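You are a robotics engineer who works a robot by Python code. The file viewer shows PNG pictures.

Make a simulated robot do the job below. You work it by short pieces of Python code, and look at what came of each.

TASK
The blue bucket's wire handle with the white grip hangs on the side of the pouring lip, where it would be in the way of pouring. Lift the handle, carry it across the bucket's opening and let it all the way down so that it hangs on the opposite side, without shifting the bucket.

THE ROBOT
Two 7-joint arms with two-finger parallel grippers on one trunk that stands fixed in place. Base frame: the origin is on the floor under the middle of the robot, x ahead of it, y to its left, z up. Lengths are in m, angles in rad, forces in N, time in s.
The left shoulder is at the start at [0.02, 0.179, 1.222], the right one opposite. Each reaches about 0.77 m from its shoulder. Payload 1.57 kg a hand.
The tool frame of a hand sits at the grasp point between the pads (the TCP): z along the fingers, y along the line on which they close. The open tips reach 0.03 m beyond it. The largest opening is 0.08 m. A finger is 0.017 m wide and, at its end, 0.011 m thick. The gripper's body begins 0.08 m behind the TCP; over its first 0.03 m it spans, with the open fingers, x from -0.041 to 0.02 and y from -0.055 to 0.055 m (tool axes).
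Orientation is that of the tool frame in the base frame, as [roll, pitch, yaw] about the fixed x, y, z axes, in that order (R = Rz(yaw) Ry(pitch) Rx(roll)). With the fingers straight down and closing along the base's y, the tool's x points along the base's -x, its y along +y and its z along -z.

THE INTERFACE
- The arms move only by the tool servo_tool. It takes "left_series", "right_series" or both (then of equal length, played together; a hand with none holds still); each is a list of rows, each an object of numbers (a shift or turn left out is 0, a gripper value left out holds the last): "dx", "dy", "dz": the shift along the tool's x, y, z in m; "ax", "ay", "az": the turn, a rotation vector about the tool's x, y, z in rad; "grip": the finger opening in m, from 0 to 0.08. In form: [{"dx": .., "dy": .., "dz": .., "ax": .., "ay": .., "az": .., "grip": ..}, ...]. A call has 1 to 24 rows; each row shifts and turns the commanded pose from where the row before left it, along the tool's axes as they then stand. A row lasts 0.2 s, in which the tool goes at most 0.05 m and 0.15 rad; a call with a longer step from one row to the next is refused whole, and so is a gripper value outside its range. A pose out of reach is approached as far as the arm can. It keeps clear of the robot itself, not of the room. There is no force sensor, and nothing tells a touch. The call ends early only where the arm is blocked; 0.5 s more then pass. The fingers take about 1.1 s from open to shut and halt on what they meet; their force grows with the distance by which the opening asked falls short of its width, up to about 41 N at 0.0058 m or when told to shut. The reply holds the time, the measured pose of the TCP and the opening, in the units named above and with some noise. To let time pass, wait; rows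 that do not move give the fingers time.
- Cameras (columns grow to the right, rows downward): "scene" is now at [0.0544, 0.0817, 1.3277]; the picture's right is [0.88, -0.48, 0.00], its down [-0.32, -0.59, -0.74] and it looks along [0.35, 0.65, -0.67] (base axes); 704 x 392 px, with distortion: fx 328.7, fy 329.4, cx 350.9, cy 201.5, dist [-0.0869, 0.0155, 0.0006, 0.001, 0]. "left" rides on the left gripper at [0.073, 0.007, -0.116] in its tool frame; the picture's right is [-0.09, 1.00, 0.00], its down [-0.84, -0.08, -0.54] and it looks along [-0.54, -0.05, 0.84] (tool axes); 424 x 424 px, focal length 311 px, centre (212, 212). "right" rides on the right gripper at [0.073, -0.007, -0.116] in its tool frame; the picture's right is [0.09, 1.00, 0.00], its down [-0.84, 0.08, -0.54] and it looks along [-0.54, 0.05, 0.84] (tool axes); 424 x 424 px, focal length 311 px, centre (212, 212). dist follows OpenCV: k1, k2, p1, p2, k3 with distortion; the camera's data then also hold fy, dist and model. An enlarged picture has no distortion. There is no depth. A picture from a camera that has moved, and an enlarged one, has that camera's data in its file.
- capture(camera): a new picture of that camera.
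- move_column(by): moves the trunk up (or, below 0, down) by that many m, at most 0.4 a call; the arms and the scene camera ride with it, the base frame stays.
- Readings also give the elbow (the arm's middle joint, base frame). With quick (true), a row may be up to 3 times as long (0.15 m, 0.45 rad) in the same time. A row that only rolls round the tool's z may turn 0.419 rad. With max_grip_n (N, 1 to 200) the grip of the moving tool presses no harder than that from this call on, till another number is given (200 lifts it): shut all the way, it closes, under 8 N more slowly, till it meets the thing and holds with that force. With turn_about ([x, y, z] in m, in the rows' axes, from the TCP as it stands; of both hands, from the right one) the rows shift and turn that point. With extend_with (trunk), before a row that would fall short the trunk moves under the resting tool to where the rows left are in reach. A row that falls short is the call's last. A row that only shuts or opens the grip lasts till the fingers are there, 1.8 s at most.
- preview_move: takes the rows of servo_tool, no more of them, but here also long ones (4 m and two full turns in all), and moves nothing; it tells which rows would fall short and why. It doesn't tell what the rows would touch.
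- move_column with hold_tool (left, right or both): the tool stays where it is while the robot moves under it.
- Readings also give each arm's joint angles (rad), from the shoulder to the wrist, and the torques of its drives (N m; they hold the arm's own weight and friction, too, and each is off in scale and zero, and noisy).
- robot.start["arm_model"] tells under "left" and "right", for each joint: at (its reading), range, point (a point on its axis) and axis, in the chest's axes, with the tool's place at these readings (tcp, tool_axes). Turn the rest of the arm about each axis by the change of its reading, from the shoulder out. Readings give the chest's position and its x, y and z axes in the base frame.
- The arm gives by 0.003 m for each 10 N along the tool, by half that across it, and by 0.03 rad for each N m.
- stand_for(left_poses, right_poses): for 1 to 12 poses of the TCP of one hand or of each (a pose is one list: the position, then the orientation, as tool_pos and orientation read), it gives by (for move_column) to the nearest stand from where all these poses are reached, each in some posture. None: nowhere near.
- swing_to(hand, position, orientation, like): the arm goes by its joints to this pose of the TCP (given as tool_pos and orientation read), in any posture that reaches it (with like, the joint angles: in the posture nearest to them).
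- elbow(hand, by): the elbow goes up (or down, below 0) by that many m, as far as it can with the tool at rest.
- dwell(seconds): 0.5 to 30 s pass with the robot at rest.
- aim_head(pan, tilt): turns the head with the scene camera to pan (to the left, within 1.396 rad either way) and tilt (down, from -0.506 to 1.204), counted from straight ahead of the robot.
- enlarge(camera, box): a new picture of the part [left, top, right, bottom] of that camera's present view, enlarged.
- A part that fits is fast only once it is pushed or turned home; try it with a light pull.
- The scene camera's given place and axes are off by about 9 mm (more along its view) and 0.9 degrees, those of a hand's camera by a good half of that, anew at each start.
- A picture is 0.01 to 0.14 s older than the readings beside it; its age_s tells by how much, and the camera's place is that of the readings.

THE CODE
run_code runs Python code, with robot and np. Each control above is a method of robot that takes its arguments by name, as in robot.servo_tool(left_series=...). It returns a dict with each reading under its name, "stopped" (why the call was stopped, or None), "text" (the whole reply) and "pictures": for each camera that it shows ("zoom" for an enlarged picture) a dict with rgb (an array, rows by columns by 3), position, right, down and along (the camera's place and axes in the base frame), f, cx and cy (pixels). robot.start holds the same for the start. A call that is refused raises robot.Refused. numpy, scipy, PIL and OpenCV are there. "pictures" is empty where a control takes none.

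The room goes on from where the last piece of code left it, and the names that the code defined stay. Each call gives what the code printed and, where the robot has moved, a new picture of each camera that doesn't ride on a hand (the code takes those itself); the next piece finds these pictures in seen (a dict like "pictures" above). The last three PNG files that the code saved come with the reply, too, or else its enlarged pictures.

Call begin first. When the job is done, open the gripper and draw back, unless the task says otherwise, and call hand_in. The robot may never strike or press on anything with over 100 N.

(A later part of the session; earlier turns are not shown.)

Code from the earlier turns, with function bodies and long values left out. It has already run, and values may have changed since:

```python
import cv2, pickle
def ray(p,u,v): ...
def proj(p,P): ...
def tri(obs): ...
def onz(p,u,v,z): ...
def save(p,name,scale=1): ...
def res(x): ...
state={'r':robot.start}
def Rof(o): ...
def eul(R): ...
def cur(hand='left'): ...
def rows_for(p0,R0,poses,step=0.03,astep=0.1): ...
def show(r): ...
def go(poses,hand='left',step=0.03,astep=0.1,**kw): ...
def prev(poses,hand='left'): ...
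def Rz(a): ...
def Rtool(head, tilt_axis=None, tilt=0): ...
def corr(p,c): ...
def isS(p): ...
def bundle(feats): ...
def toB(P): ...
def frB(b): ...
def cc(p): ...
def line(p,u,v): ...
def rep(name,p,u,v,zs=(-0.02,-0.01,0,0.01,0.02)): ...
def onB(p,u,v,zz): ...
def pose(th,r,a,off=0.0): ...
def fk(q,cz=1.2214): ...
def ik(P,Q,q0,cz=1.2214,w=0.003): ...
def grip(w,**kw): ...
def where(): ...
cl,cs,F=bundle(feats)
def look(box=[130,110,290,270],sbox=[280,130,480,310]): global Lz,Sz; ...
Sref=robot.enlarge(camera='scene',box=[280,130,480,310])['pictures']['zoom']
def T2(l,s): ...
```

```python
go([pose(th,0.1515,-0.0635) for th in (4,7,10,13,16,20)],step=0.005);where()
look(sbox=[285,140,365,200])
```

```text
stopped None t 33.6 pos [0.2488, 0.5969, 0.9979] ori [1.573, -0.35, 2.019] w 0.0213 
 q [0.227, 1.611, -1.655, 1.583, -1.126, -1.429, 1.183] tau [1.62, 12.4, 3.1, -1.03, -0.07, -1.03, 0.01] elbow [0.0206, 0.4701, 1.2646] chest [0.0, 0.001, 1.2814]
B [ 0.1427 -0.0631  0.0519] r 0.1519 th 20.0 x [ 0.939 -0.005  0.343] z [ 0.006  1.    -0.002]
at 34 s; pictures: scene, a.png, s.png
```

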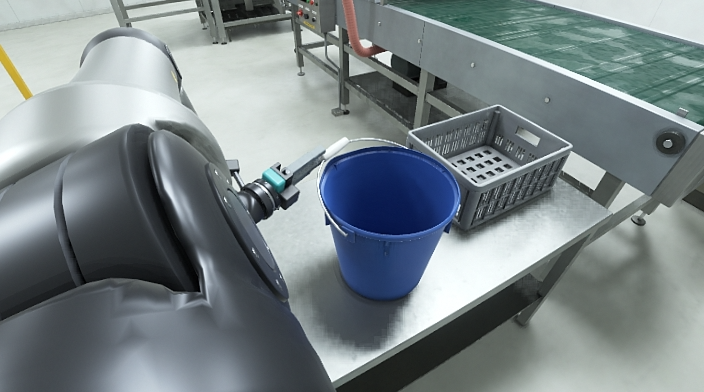

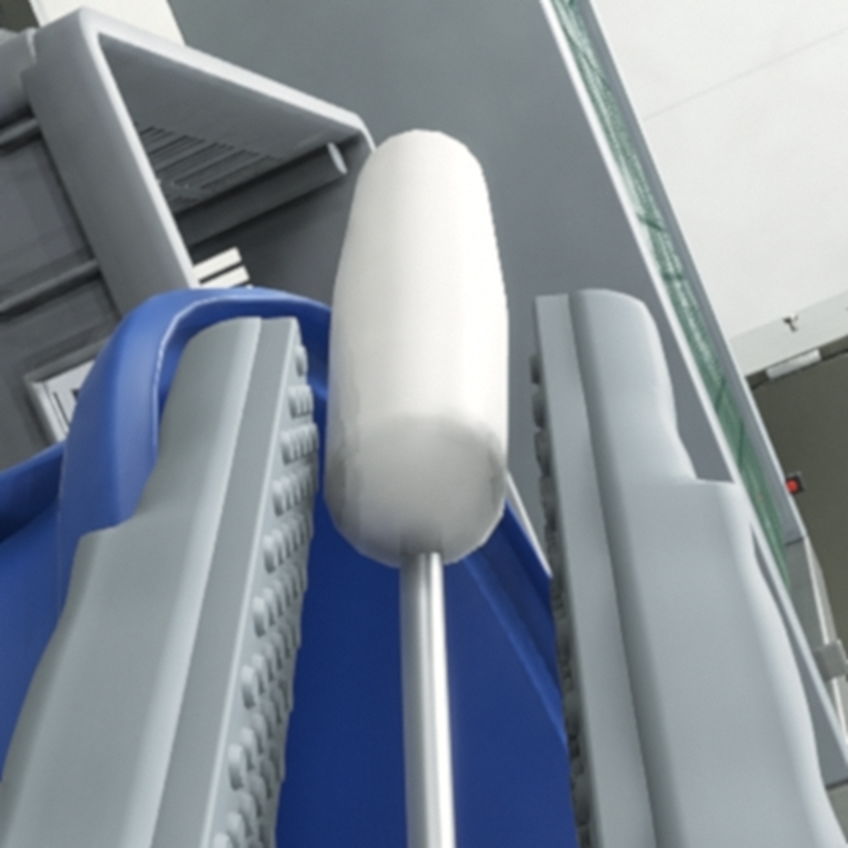

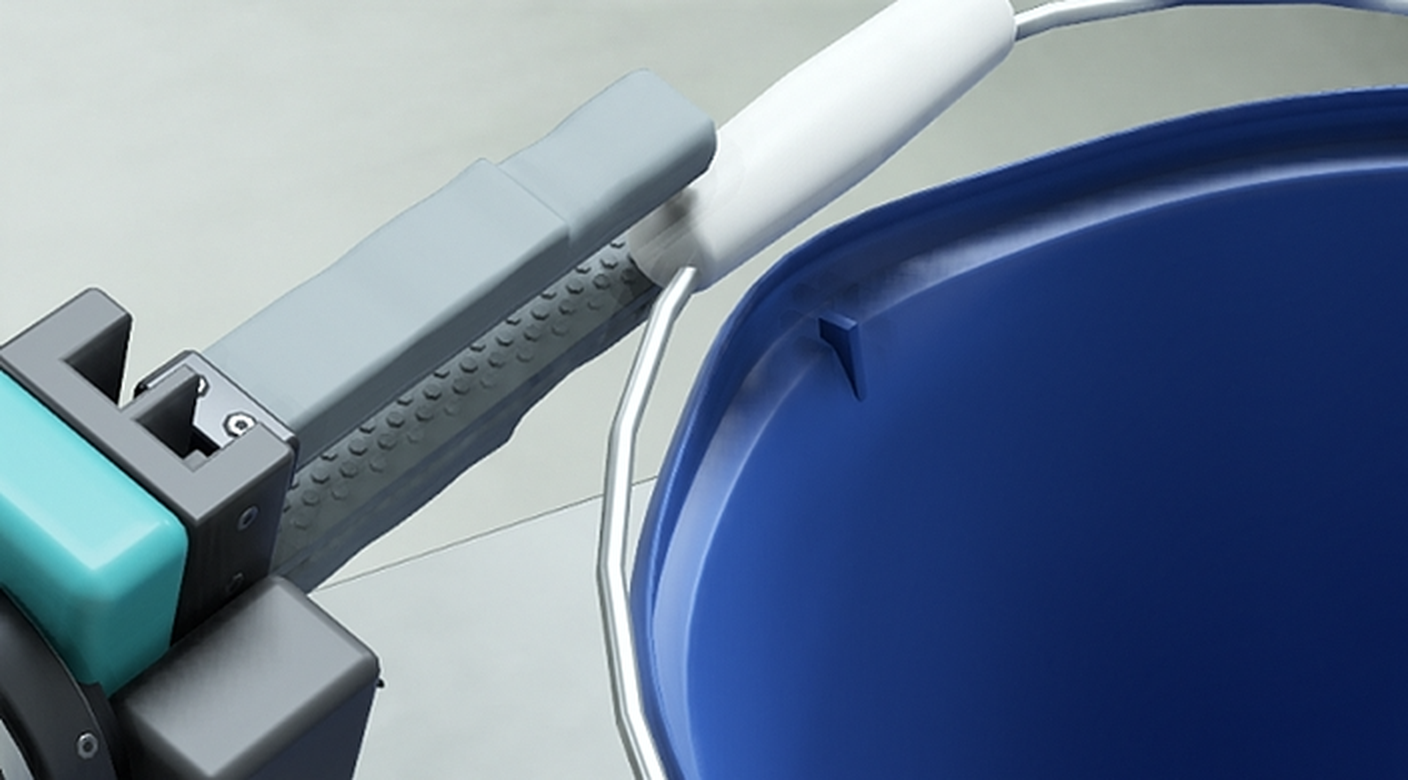

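```python
go([pose(21,0.146,-0.0635),pose(22,0.145,-0.048)],step=0.004);where()
go([pose(th,0.1445,-0.048) for th in range(25,61,3)],step=0.01);where()
look(sbox=[290,80,470,260])
```

```text
stopped None t 35.3 pos [0.265, 0.5955, 1.0014] ori [1.576, -0.383, 2.008] w 0.0213 
 q [0.25, 1.613, -1.621, 1.587, -1.129, -1.375, 1.127] tau [1.94, 11.85, 3.44, -1.38, -0.06, -0.96, 0.09] elbow [0.0239, 0.4682, 1.2657] chest [0.0, 0.001, 1.2814]
B [ 0.1345 -0.049   0.0554] r 0.1455 th 22.4 x [0.928 0.006 0.374] z [-0.004  1.    -0.005]
stopped None t 38.0 pos [0.2913, 0.5436, 1.0687] ori [1.562, -1.019, 2.026] w 0.0213 
 q [0.274, 1.81, -1.499, 1.974, -1.045, -1.347, 0.251] tau [1.14, 11.29, 3.98, -0.35, -0.31, -0.87, 0.04] elbow [0.0087, 0.4695, 1.3238] chest [0.0, 0.0009, 1.2814]
B [ 0.0764 -0.0475  0.1227] r 0.1445 th 58.1 x [ 0.524 -0.006  0.852] z [0.004 1.    0.005]
at 38 s; pictures: scene, a.png, s.png
```

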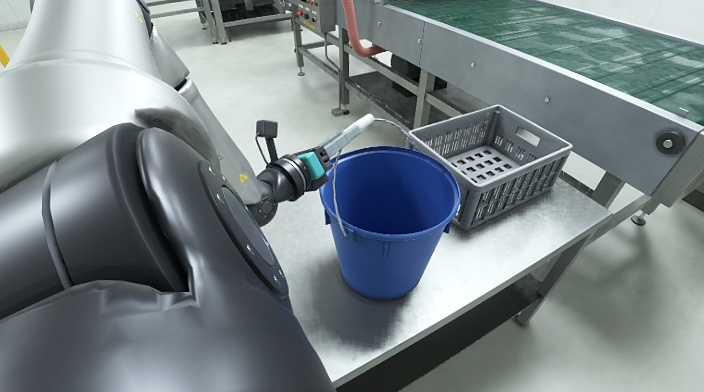

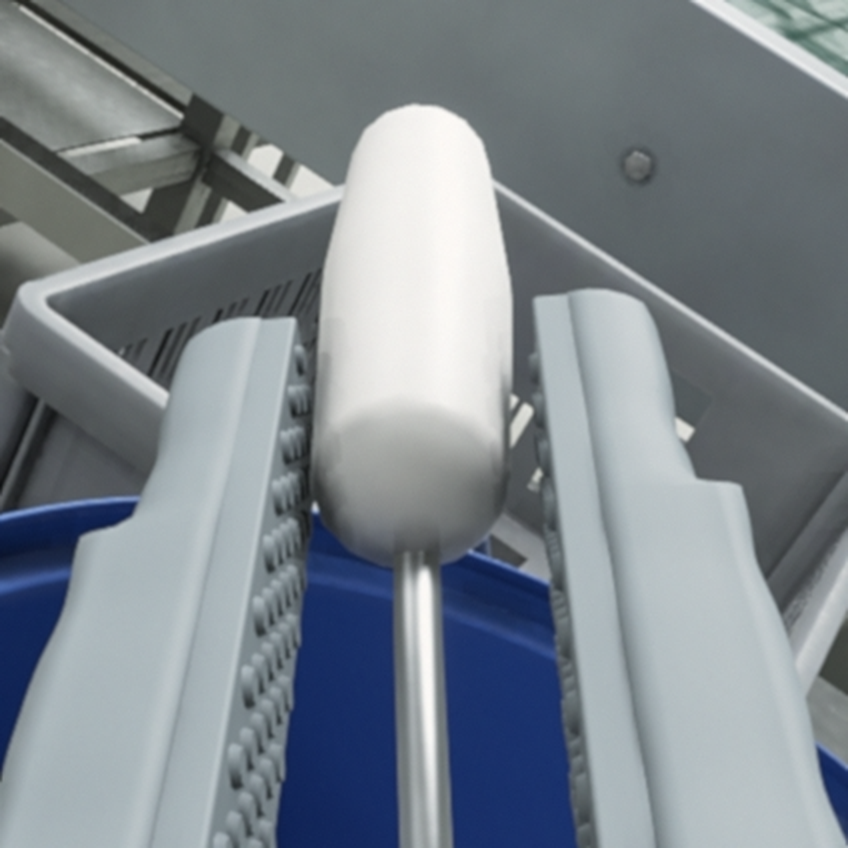

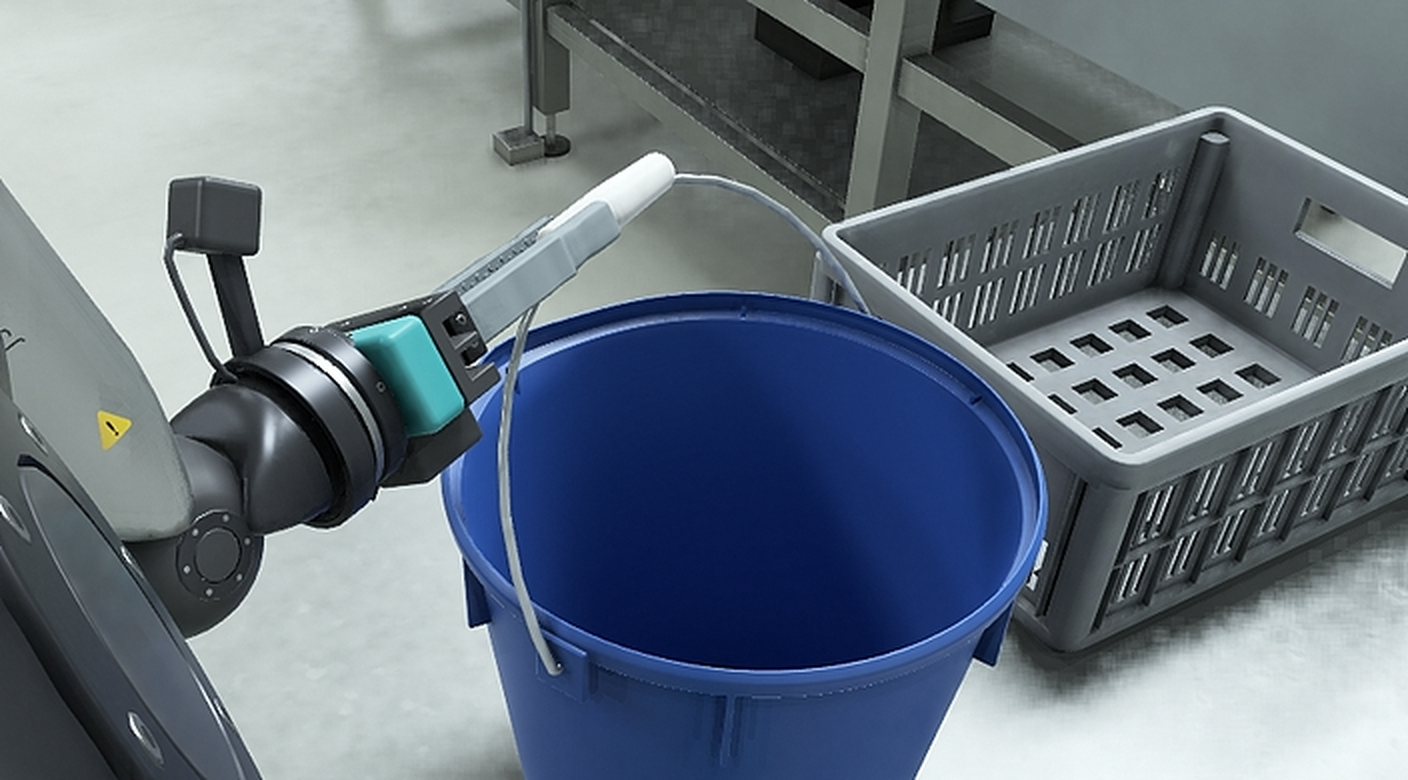

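```python
way=[pose(th,0.1442,-0.048) for th in range(62,111,3)]
r=prev(way)
if 'short' not in r['text']:
    go(way,step=0.012);where()
look(sbox=[290,80,470,260])
```

```text
every row is in reach
stopped None t 41.9 pos [0.3455, 0.4292, 1.0817] ori [-1.576, -1.231, -1.123] w 0.0213 
 q [0.328, 1.658, -1.318, 2.269, -0.855, -1.419, -1.138] tau [3.13, 9.84, 4.73, 1.29, -0.62, -0.67, 0.11] elbow [0.027, 0.4697, 1.2788] chest [0.0001, 0.0009, 1.2808]
B [-0.0502 -0.0476  0.1357] r 0.1447 th 110.3 x [-0.333  0.001  0.943] z [-0.     1.    -0.002]
at 42 s; pictures: scene, a.png, s.png
```

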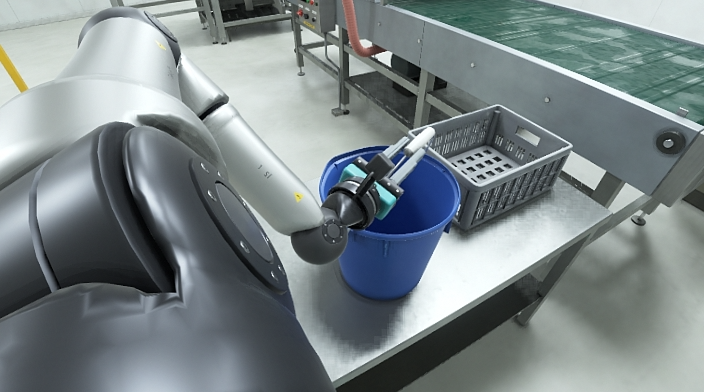

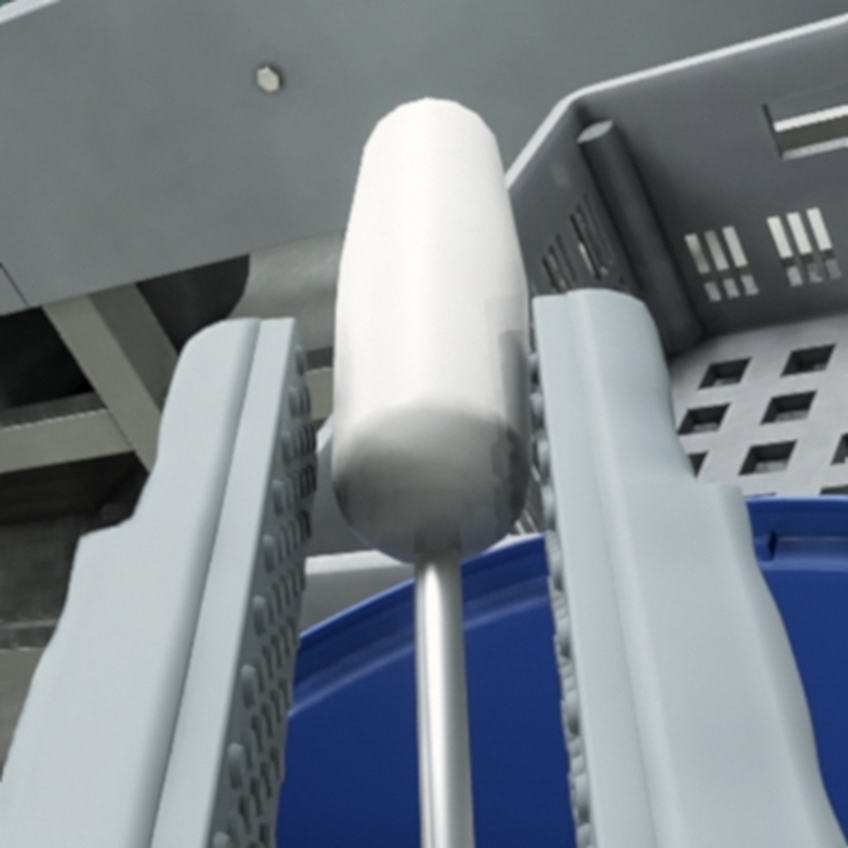

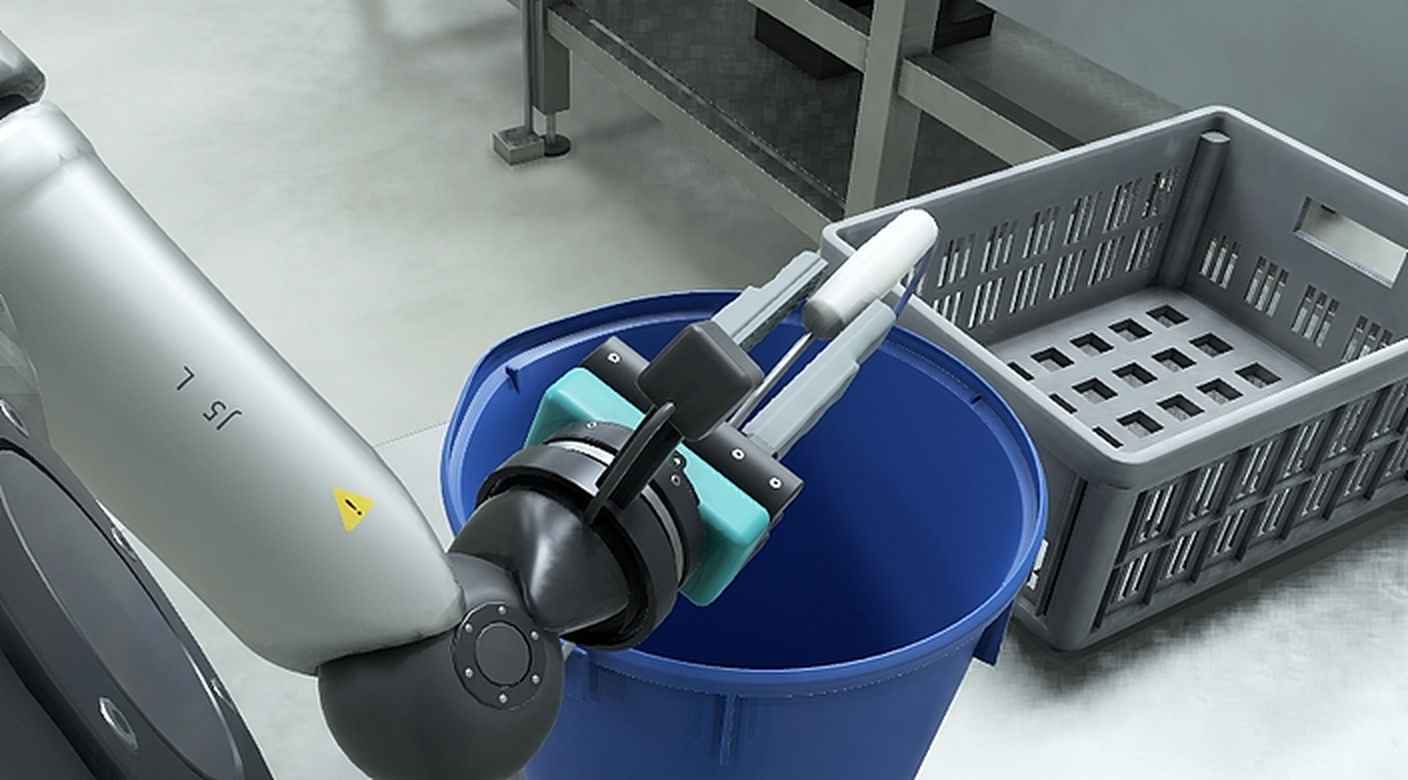

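```python
way=[pose(th,0.1445,-0.048) for th in range(113,156,3)]
r=prev(way)
if 'short' not in r['text']:
    go(way,step=0.012);where()
look(sbox=[330,150,510,300])
```

```text
every row is in reach
stopped None t 45.3 pos [0.3784, 0.3581, 1.0067] ori [-1.569, -0.437, -1.129] w 0.0213 
 q [0.349, 1.239, -1.337, 2.075, -0.915, -1.511, -2.136] tau [4.9, 8.14, 5.11, 2.58, -0.64, -0.56, 0.07] elbow [0.0661, 0.4494, 1.1708] chest [0.0001, 0.0009, 1.2808]
B [-0.1286 -0.0484  0.0607] r 0.1422 th 154.7 x [-0.906 -0.001  0.423] z [-0.001  1.     0.002]
at 45 s; pictures: scene, a.png, s.png
```

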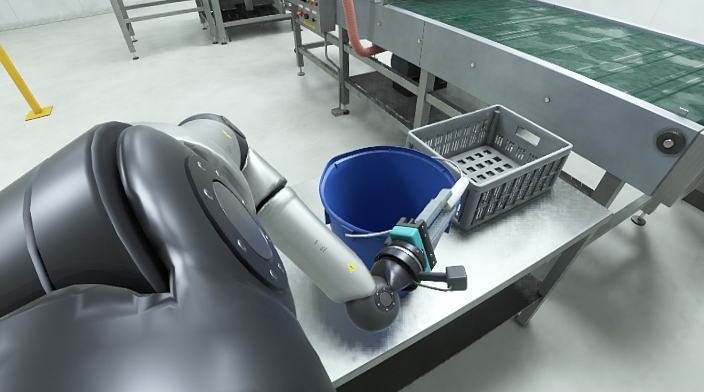

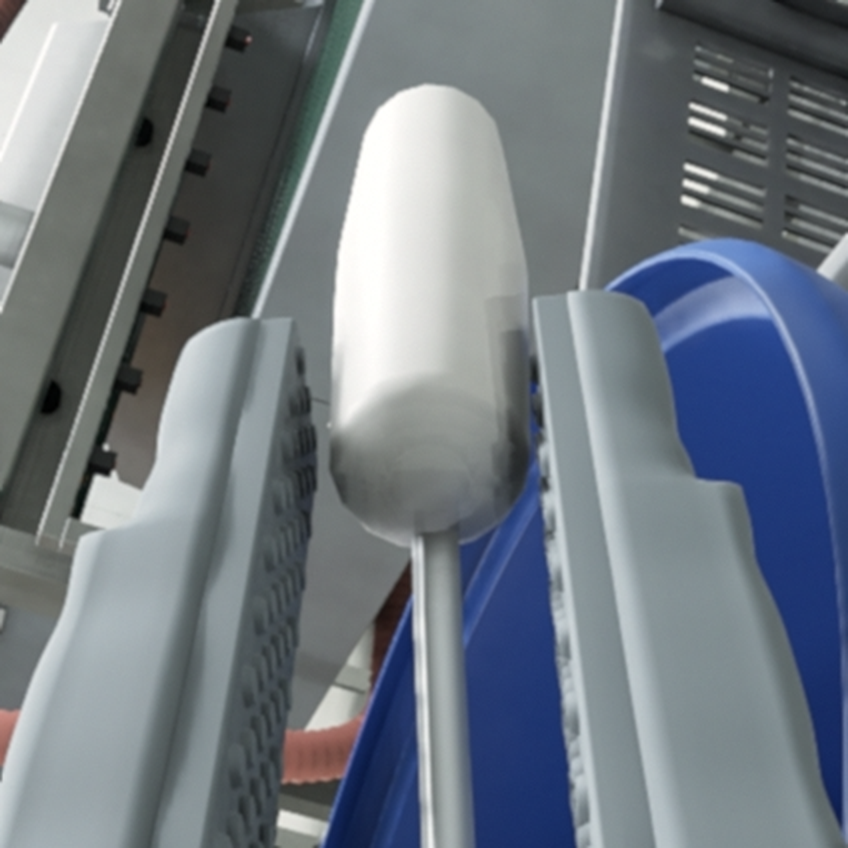

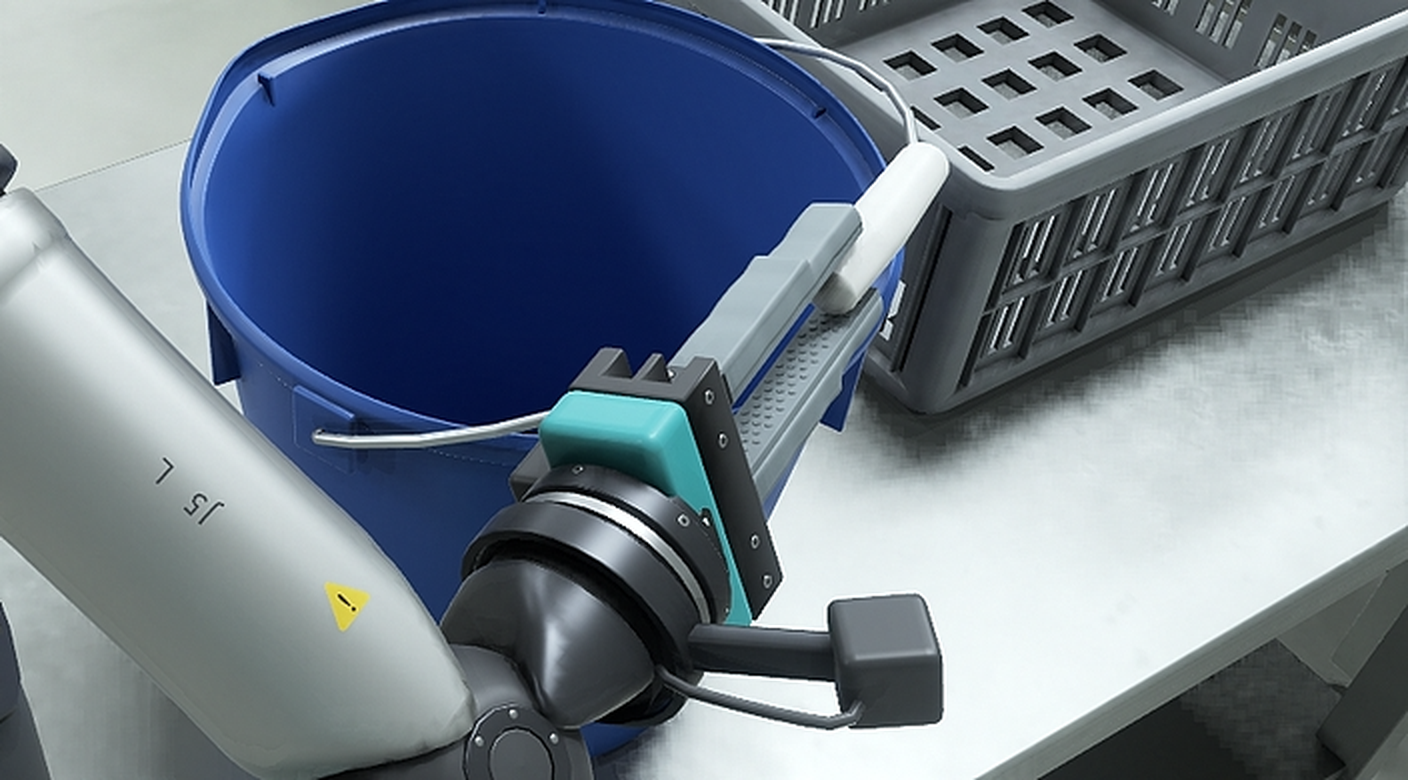

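```python
go([pose(157,0.146,-0.058),pose(160,0.149,-0.0605),pose(164,0.1495,-0.0605)],step=0.004);where()
look(sbox=[400,175,490,245])
```

```text
stopped None t 47.5 pos [0.374, 0.3395, 0.9874] ori [-1.574, -0.275, -1.129] w 0.0213 
 q [0.377, 1.162, -1.415, 2.032, -0.941, -1.564, -2.295] tau [3.88, 6.47, 4.78, 2.41, -0.75, -0.6, 0.06] elbow [0.0759, 0.4339, 1.1536] chest [-0.0002, 0.0004, 1.2808]
B [-0.1435 -0.0604  0.0414] r 0.1493 th 163.9 x [-0.962 -0.001  0.272] z [-0.002  1.    -0.003]
at 48 s; pictures: scene, a.png, s.png
```

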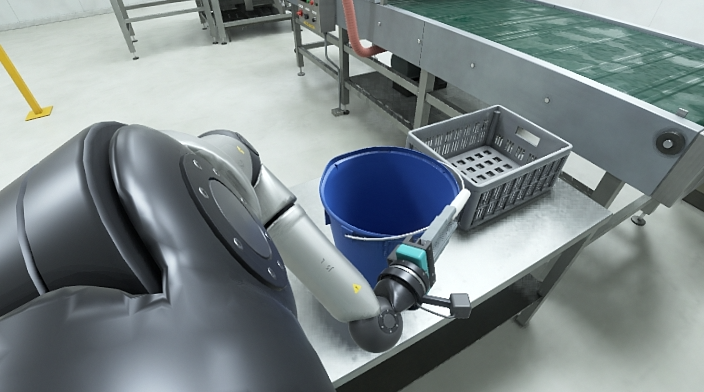

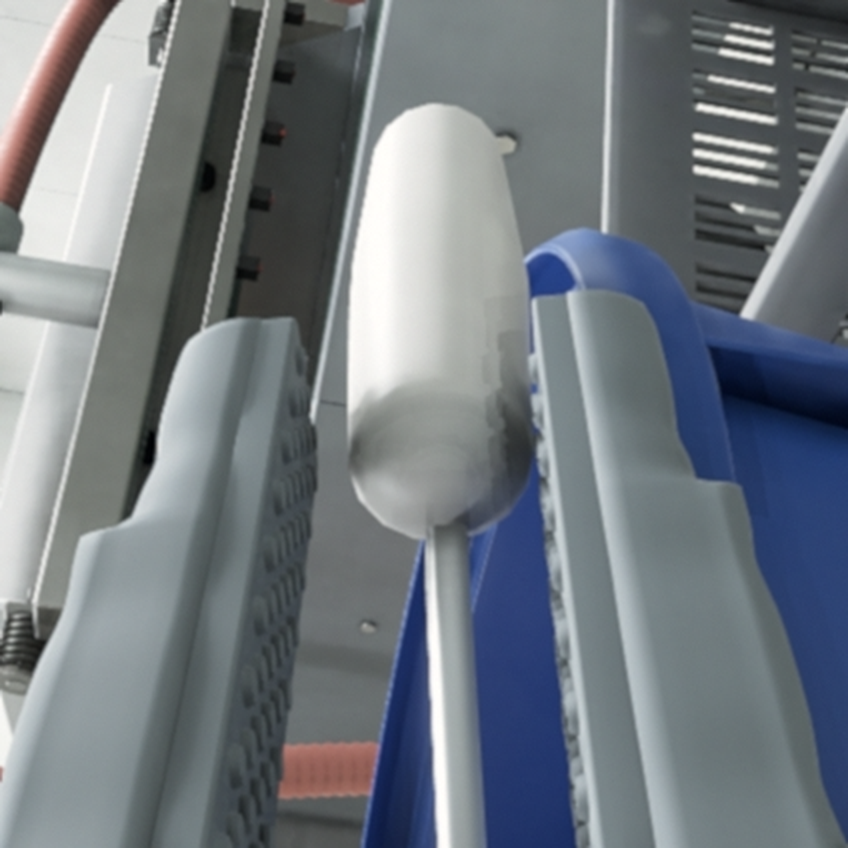

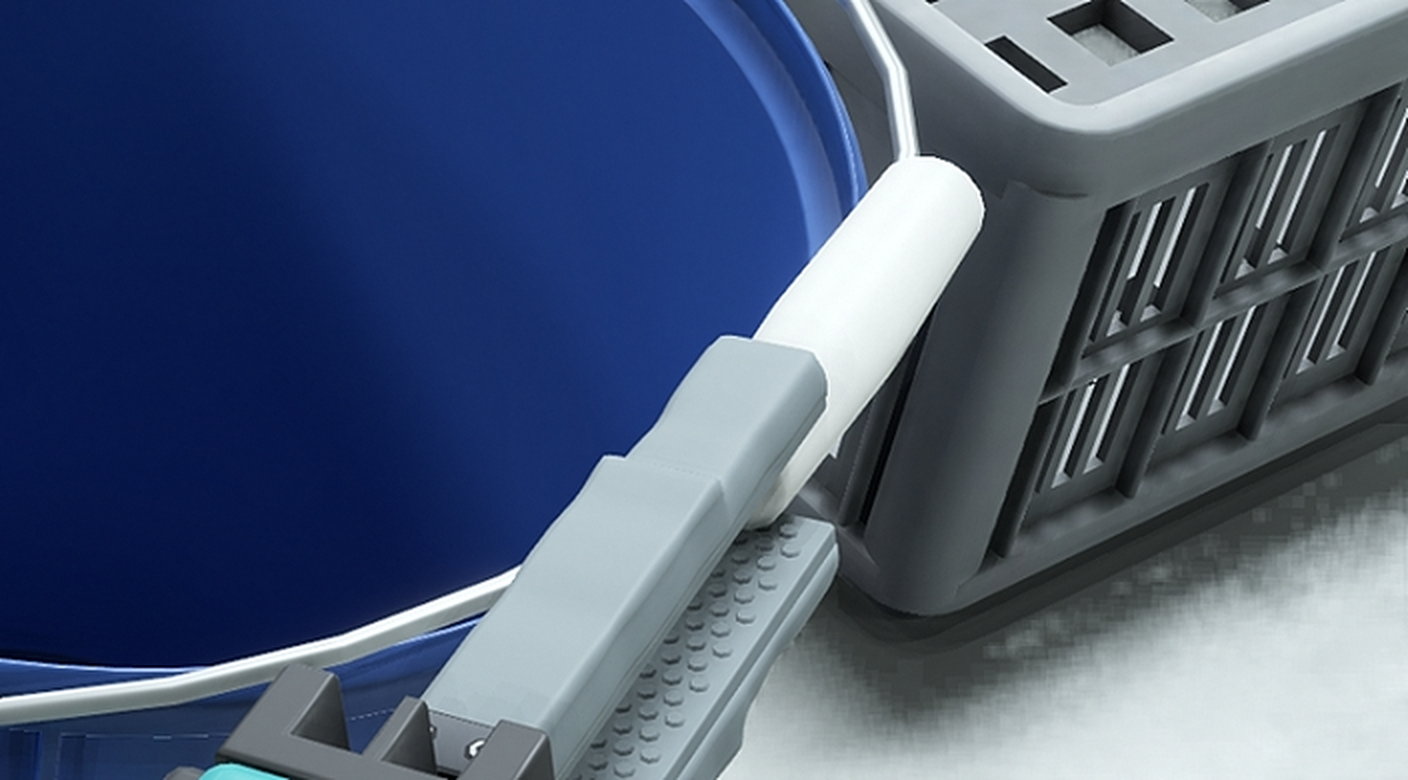

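```python
def shiftcheck():
    S=robot.enlarge(camera='scene',box=[280,130,480,310])['pictures']['zoom']
    out=[]
    g0=cv2.cvtColor(Sref['rgb'],cv2.COLOR_RGB2GRAY);g1=cv2.cvtColor(S['rgb'],cv2.COLOR_RGB2GRAY)
    for nm,P in [('notch',F['notch']),('R5',F['R5']),('R4',F['R4']),('crate',None)]:
        if P is None: u,v=600,60
        else: u,v=proj(cc(Sref),P)[0].round().astype(int)
        h=12
        t=g0[v-h:v+h,u-h:u+h];s=g1[v-h-8:v+h+8,u-h-8:u+h+8]
        m=cv2.matchTemplate(s,t,cv2.TM_CCOEFF_NORMED);_,mx,_,loc=cv2.minMaxLoc(m)
        out.append((nm,loc[0]-8,loc[1]-8,round(mx,2)))
    print(out)
    return S
go([pose(th,0.1495,-0.0605) for th in (167,170,173)],step=0.003);where()
shiftcheck()
look(sbox=[400,175,490,245])
```

```text
stopped None t 49.7 pos [0.3749, 0.335, 0.9632] ori [-1.57, -0.121, -1.134] w 0.0213 
 q [0.374, 1.094, -1.44, 1.932, -0.969, -1.566, -2.41] tau [5.06, 7.07, 4.62, 2.37, -0.71, -0.58, 0.07] elbow [0.0832, 0.4258, 1.1361] chest [-0.0002, 0.0004, 1.2808]
B [-0.1479 -0.0615  0.0172] r 0.1489 th 173.4 x [-0.993 -0.006  0.121] z [-0.006  1.     0.001]
[('notch', 2, -1, 0.97), ('R5', -5, 0, 0.97), ('R4', 1, 1, 0.94), ('crate', 0, 0, 0.93)]
at 50 s; pictures: scene, a.png, s.png
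```

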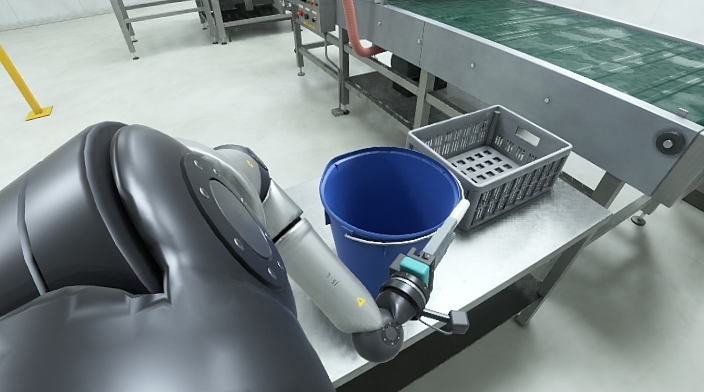

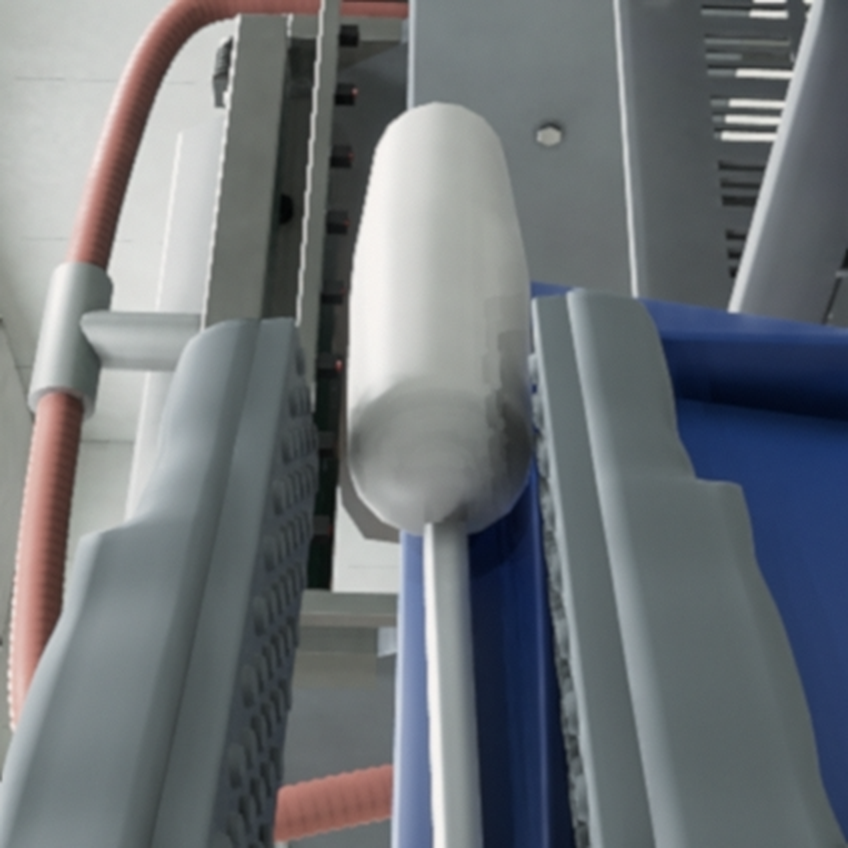

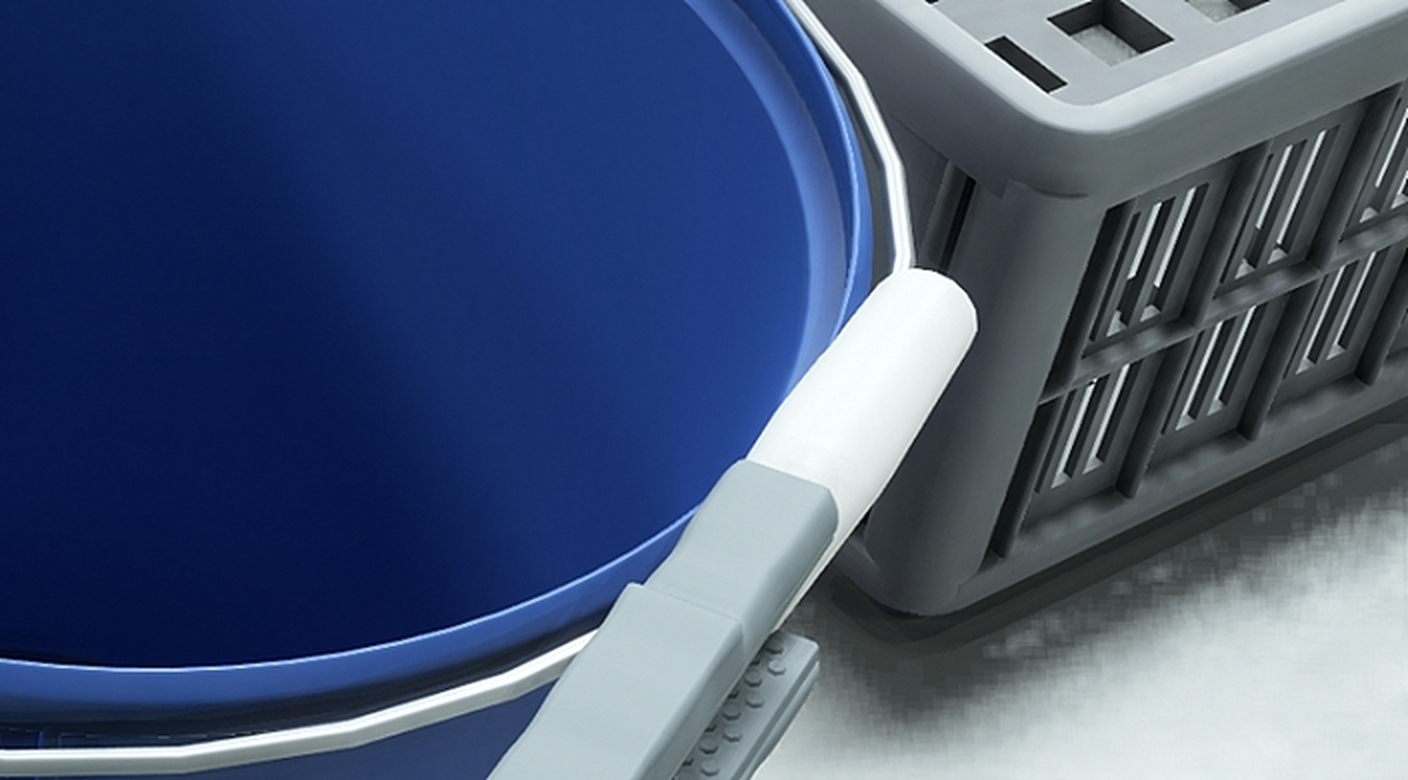

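```python
go([pose(th,0.1495,-0.0608) for th in (175.5,178)],step=0.003);where()
r=robot.servo_tool(left_series=[{'grip':0.0255,'dy':0.0001},{'grip':0.030,'dy':0.0001},{'grip':0.034,'dy':0.0001},{},{}],max_grip_n=200);state['r']=r;show(r);where()
look(sbox=[400,185,490,255])
```

```text
stopped None t 51.0 pos [0.3769, 0.3337, 0.9516] ori [-1.563, -0.037, -1.123] w 0.0213 
 q [0.375, 1.054, -1.452, 1.876, -0.976, -1.574, -2.477] tau [4.32, 6.55, 4.41, 2.5, -0.74, -0.57, 0.0] elbow [0.084, 0.4203, 1.1282] chest [-0.0001, 0.0004, 1.2808]
B [-0.15   -0.0602  0.0056] r 0.1501 th 177.9 x [-0.999  0.004  0.037] z [0.005 1.    0.008]
stopped None t 52.6 pos [0.3768, 0.3338, 0.9516] ori [-1.565, -0.037, -1.123] w 0.034 
 q [0.374, 1.056, -1.45, 1.878, -0.974, -1.573, -2.478] tau [4.55, 5.93, 4.42, 2.41, -0.72, -0.6, 0.07] elbow [0.084, 0.4203, 1.1282] chest [-0.0002, 0.0004, 1.2808]
B [-0.1498 -0.0603  0.0056] r 0.1499 th 177.9 x [-0.999  0.004  0.037] z [0.005 1.    0.006]
at 53 s; pictures: scene, a.png, s.png
```

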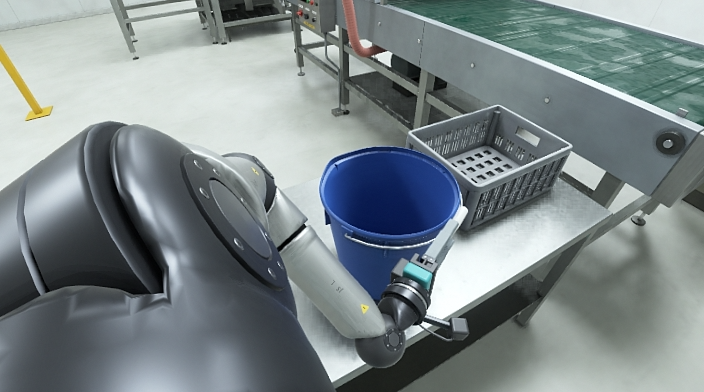

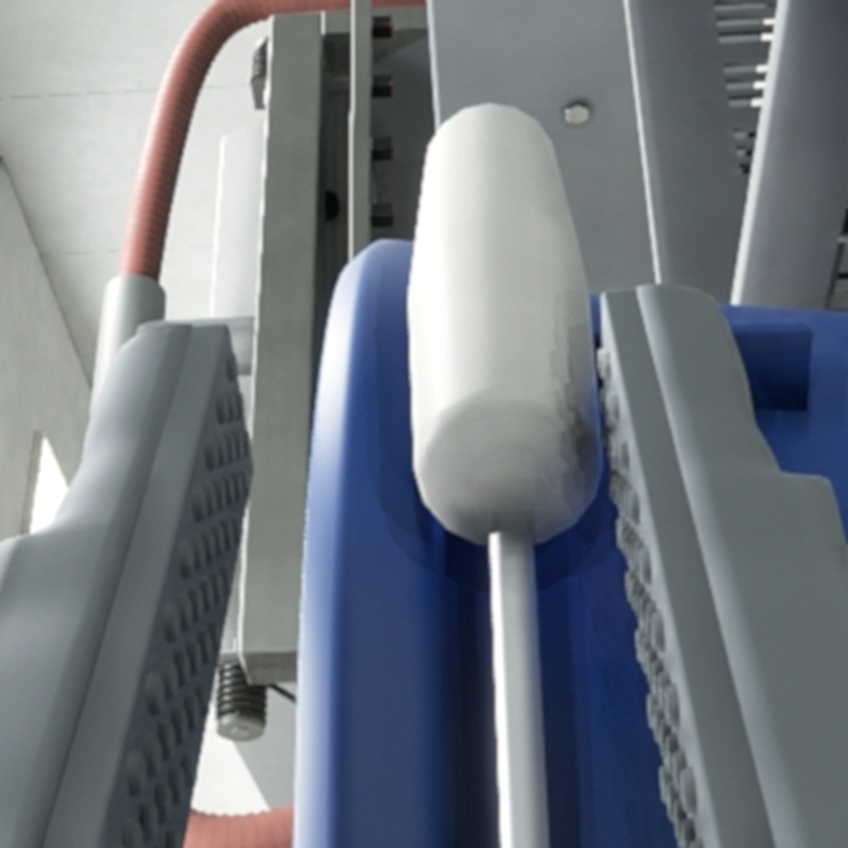

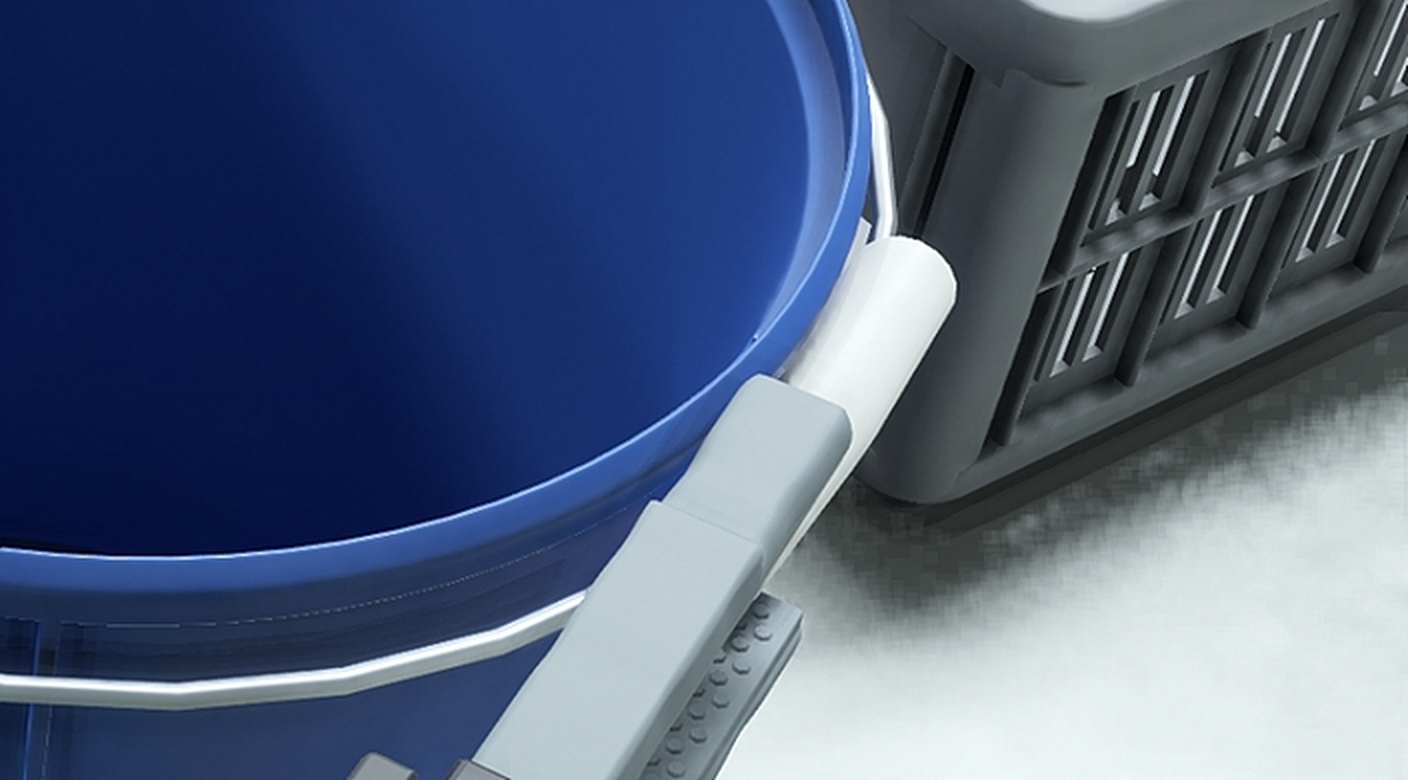

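```python
go([pose(th,0.1502,-0.0608) for th in (180,182.2)],step=0.002);where()
look(sbox=[400,185,490,255])
```

```text
stopped None t 54.1 pos [0.3765, 0.3322, 0.9397] ori [-1.575, 0.036, -1.128] w 0.0342 
 q [0.372, 1.037, -1.464, 1.838, -0.976, -1.562, -2.529] tau [5.09, 6.13, 4.42, 2.78, -0.57, -0.5, 0.03] elbow [0.0844, 0.415, 1.1207] chest [-0.0002, 0.0005, 1.2808]
B [-0.1511 -0.0612 -0.0063] r 0.1513 th -177.6 x [-0.999 -0.001 -0.036] z [-0.     1.    -0.004]
at 54 s; pictures: scene, a.png, s.png
```

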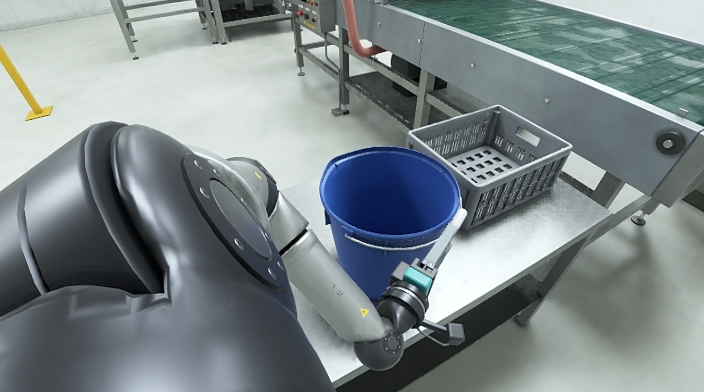

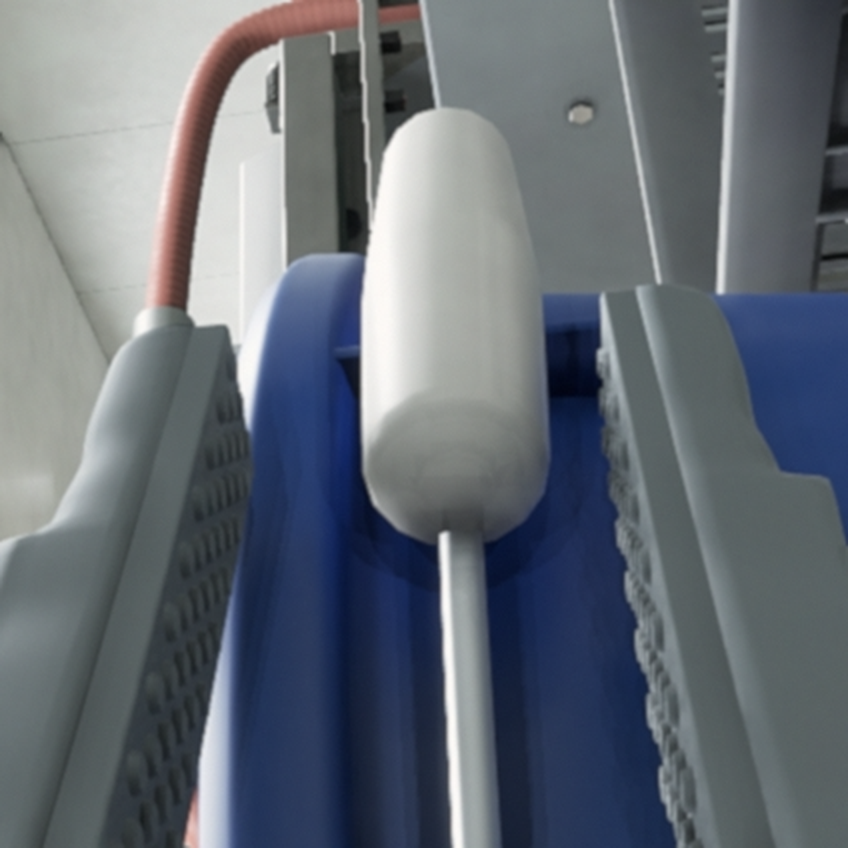

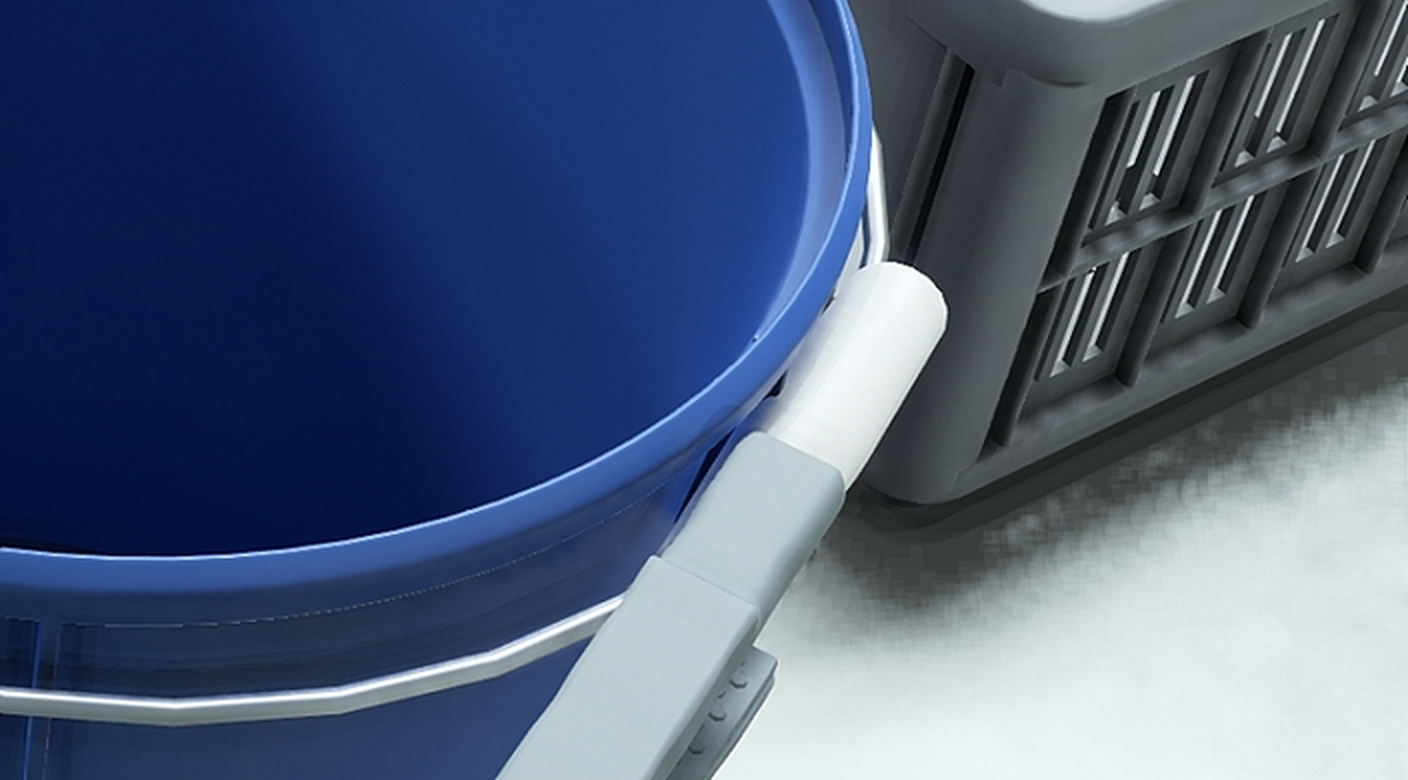

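```python
grip(0.05)
go([pose(182.5,0.165,-0.068),pose(182.5,0.19,-0.095)],step=0.008);where()
L8=robot.capture(camera='left')['pictures']['left'];save(L8,'b.png',2)
look(box=[130,110,290,270],sbox=[300,130,500,310])
```

```text
stopped None t 54.6 pos [0.3766, 0.332, 0.9397] ori [-1.575, 0.038, -1.128] w 0.05 
 q [0.372, 1.037, -1.464, 1.838, -0.976, -1.562, -2.531] tau [4.42, 6.58, 4.32, 2.33, -0.64, -0.55, 0.06] elbow [0.0865, 0.4145, 1.1262] chest [-0.0002, 0.0004, 1.2808]
stopped None t 56.5 pos [0.3627, 0.282, 0.9382] ori [-1.567, 0.043, -1.129] w 0.05 
 q [0.344, 0.925, -1.477, 1.876, -1.023, -1.669, -2.644] tau [4.1, 4.8, 3.83, 3.11, -0.77, -0.56, 0.01] elbow [0.0882, 0.3953, 1.0964] chest [-0.0002, 0.0005, 1.2808]
B [-0.1906 -0.0952 -0.0078] r 0.1907 th -177.7 x [-0.999 -0.002 -0.043] z [-0.002  1.     0.004]
at 56 s; pictures: scene, b.png, a.png, s.png
```

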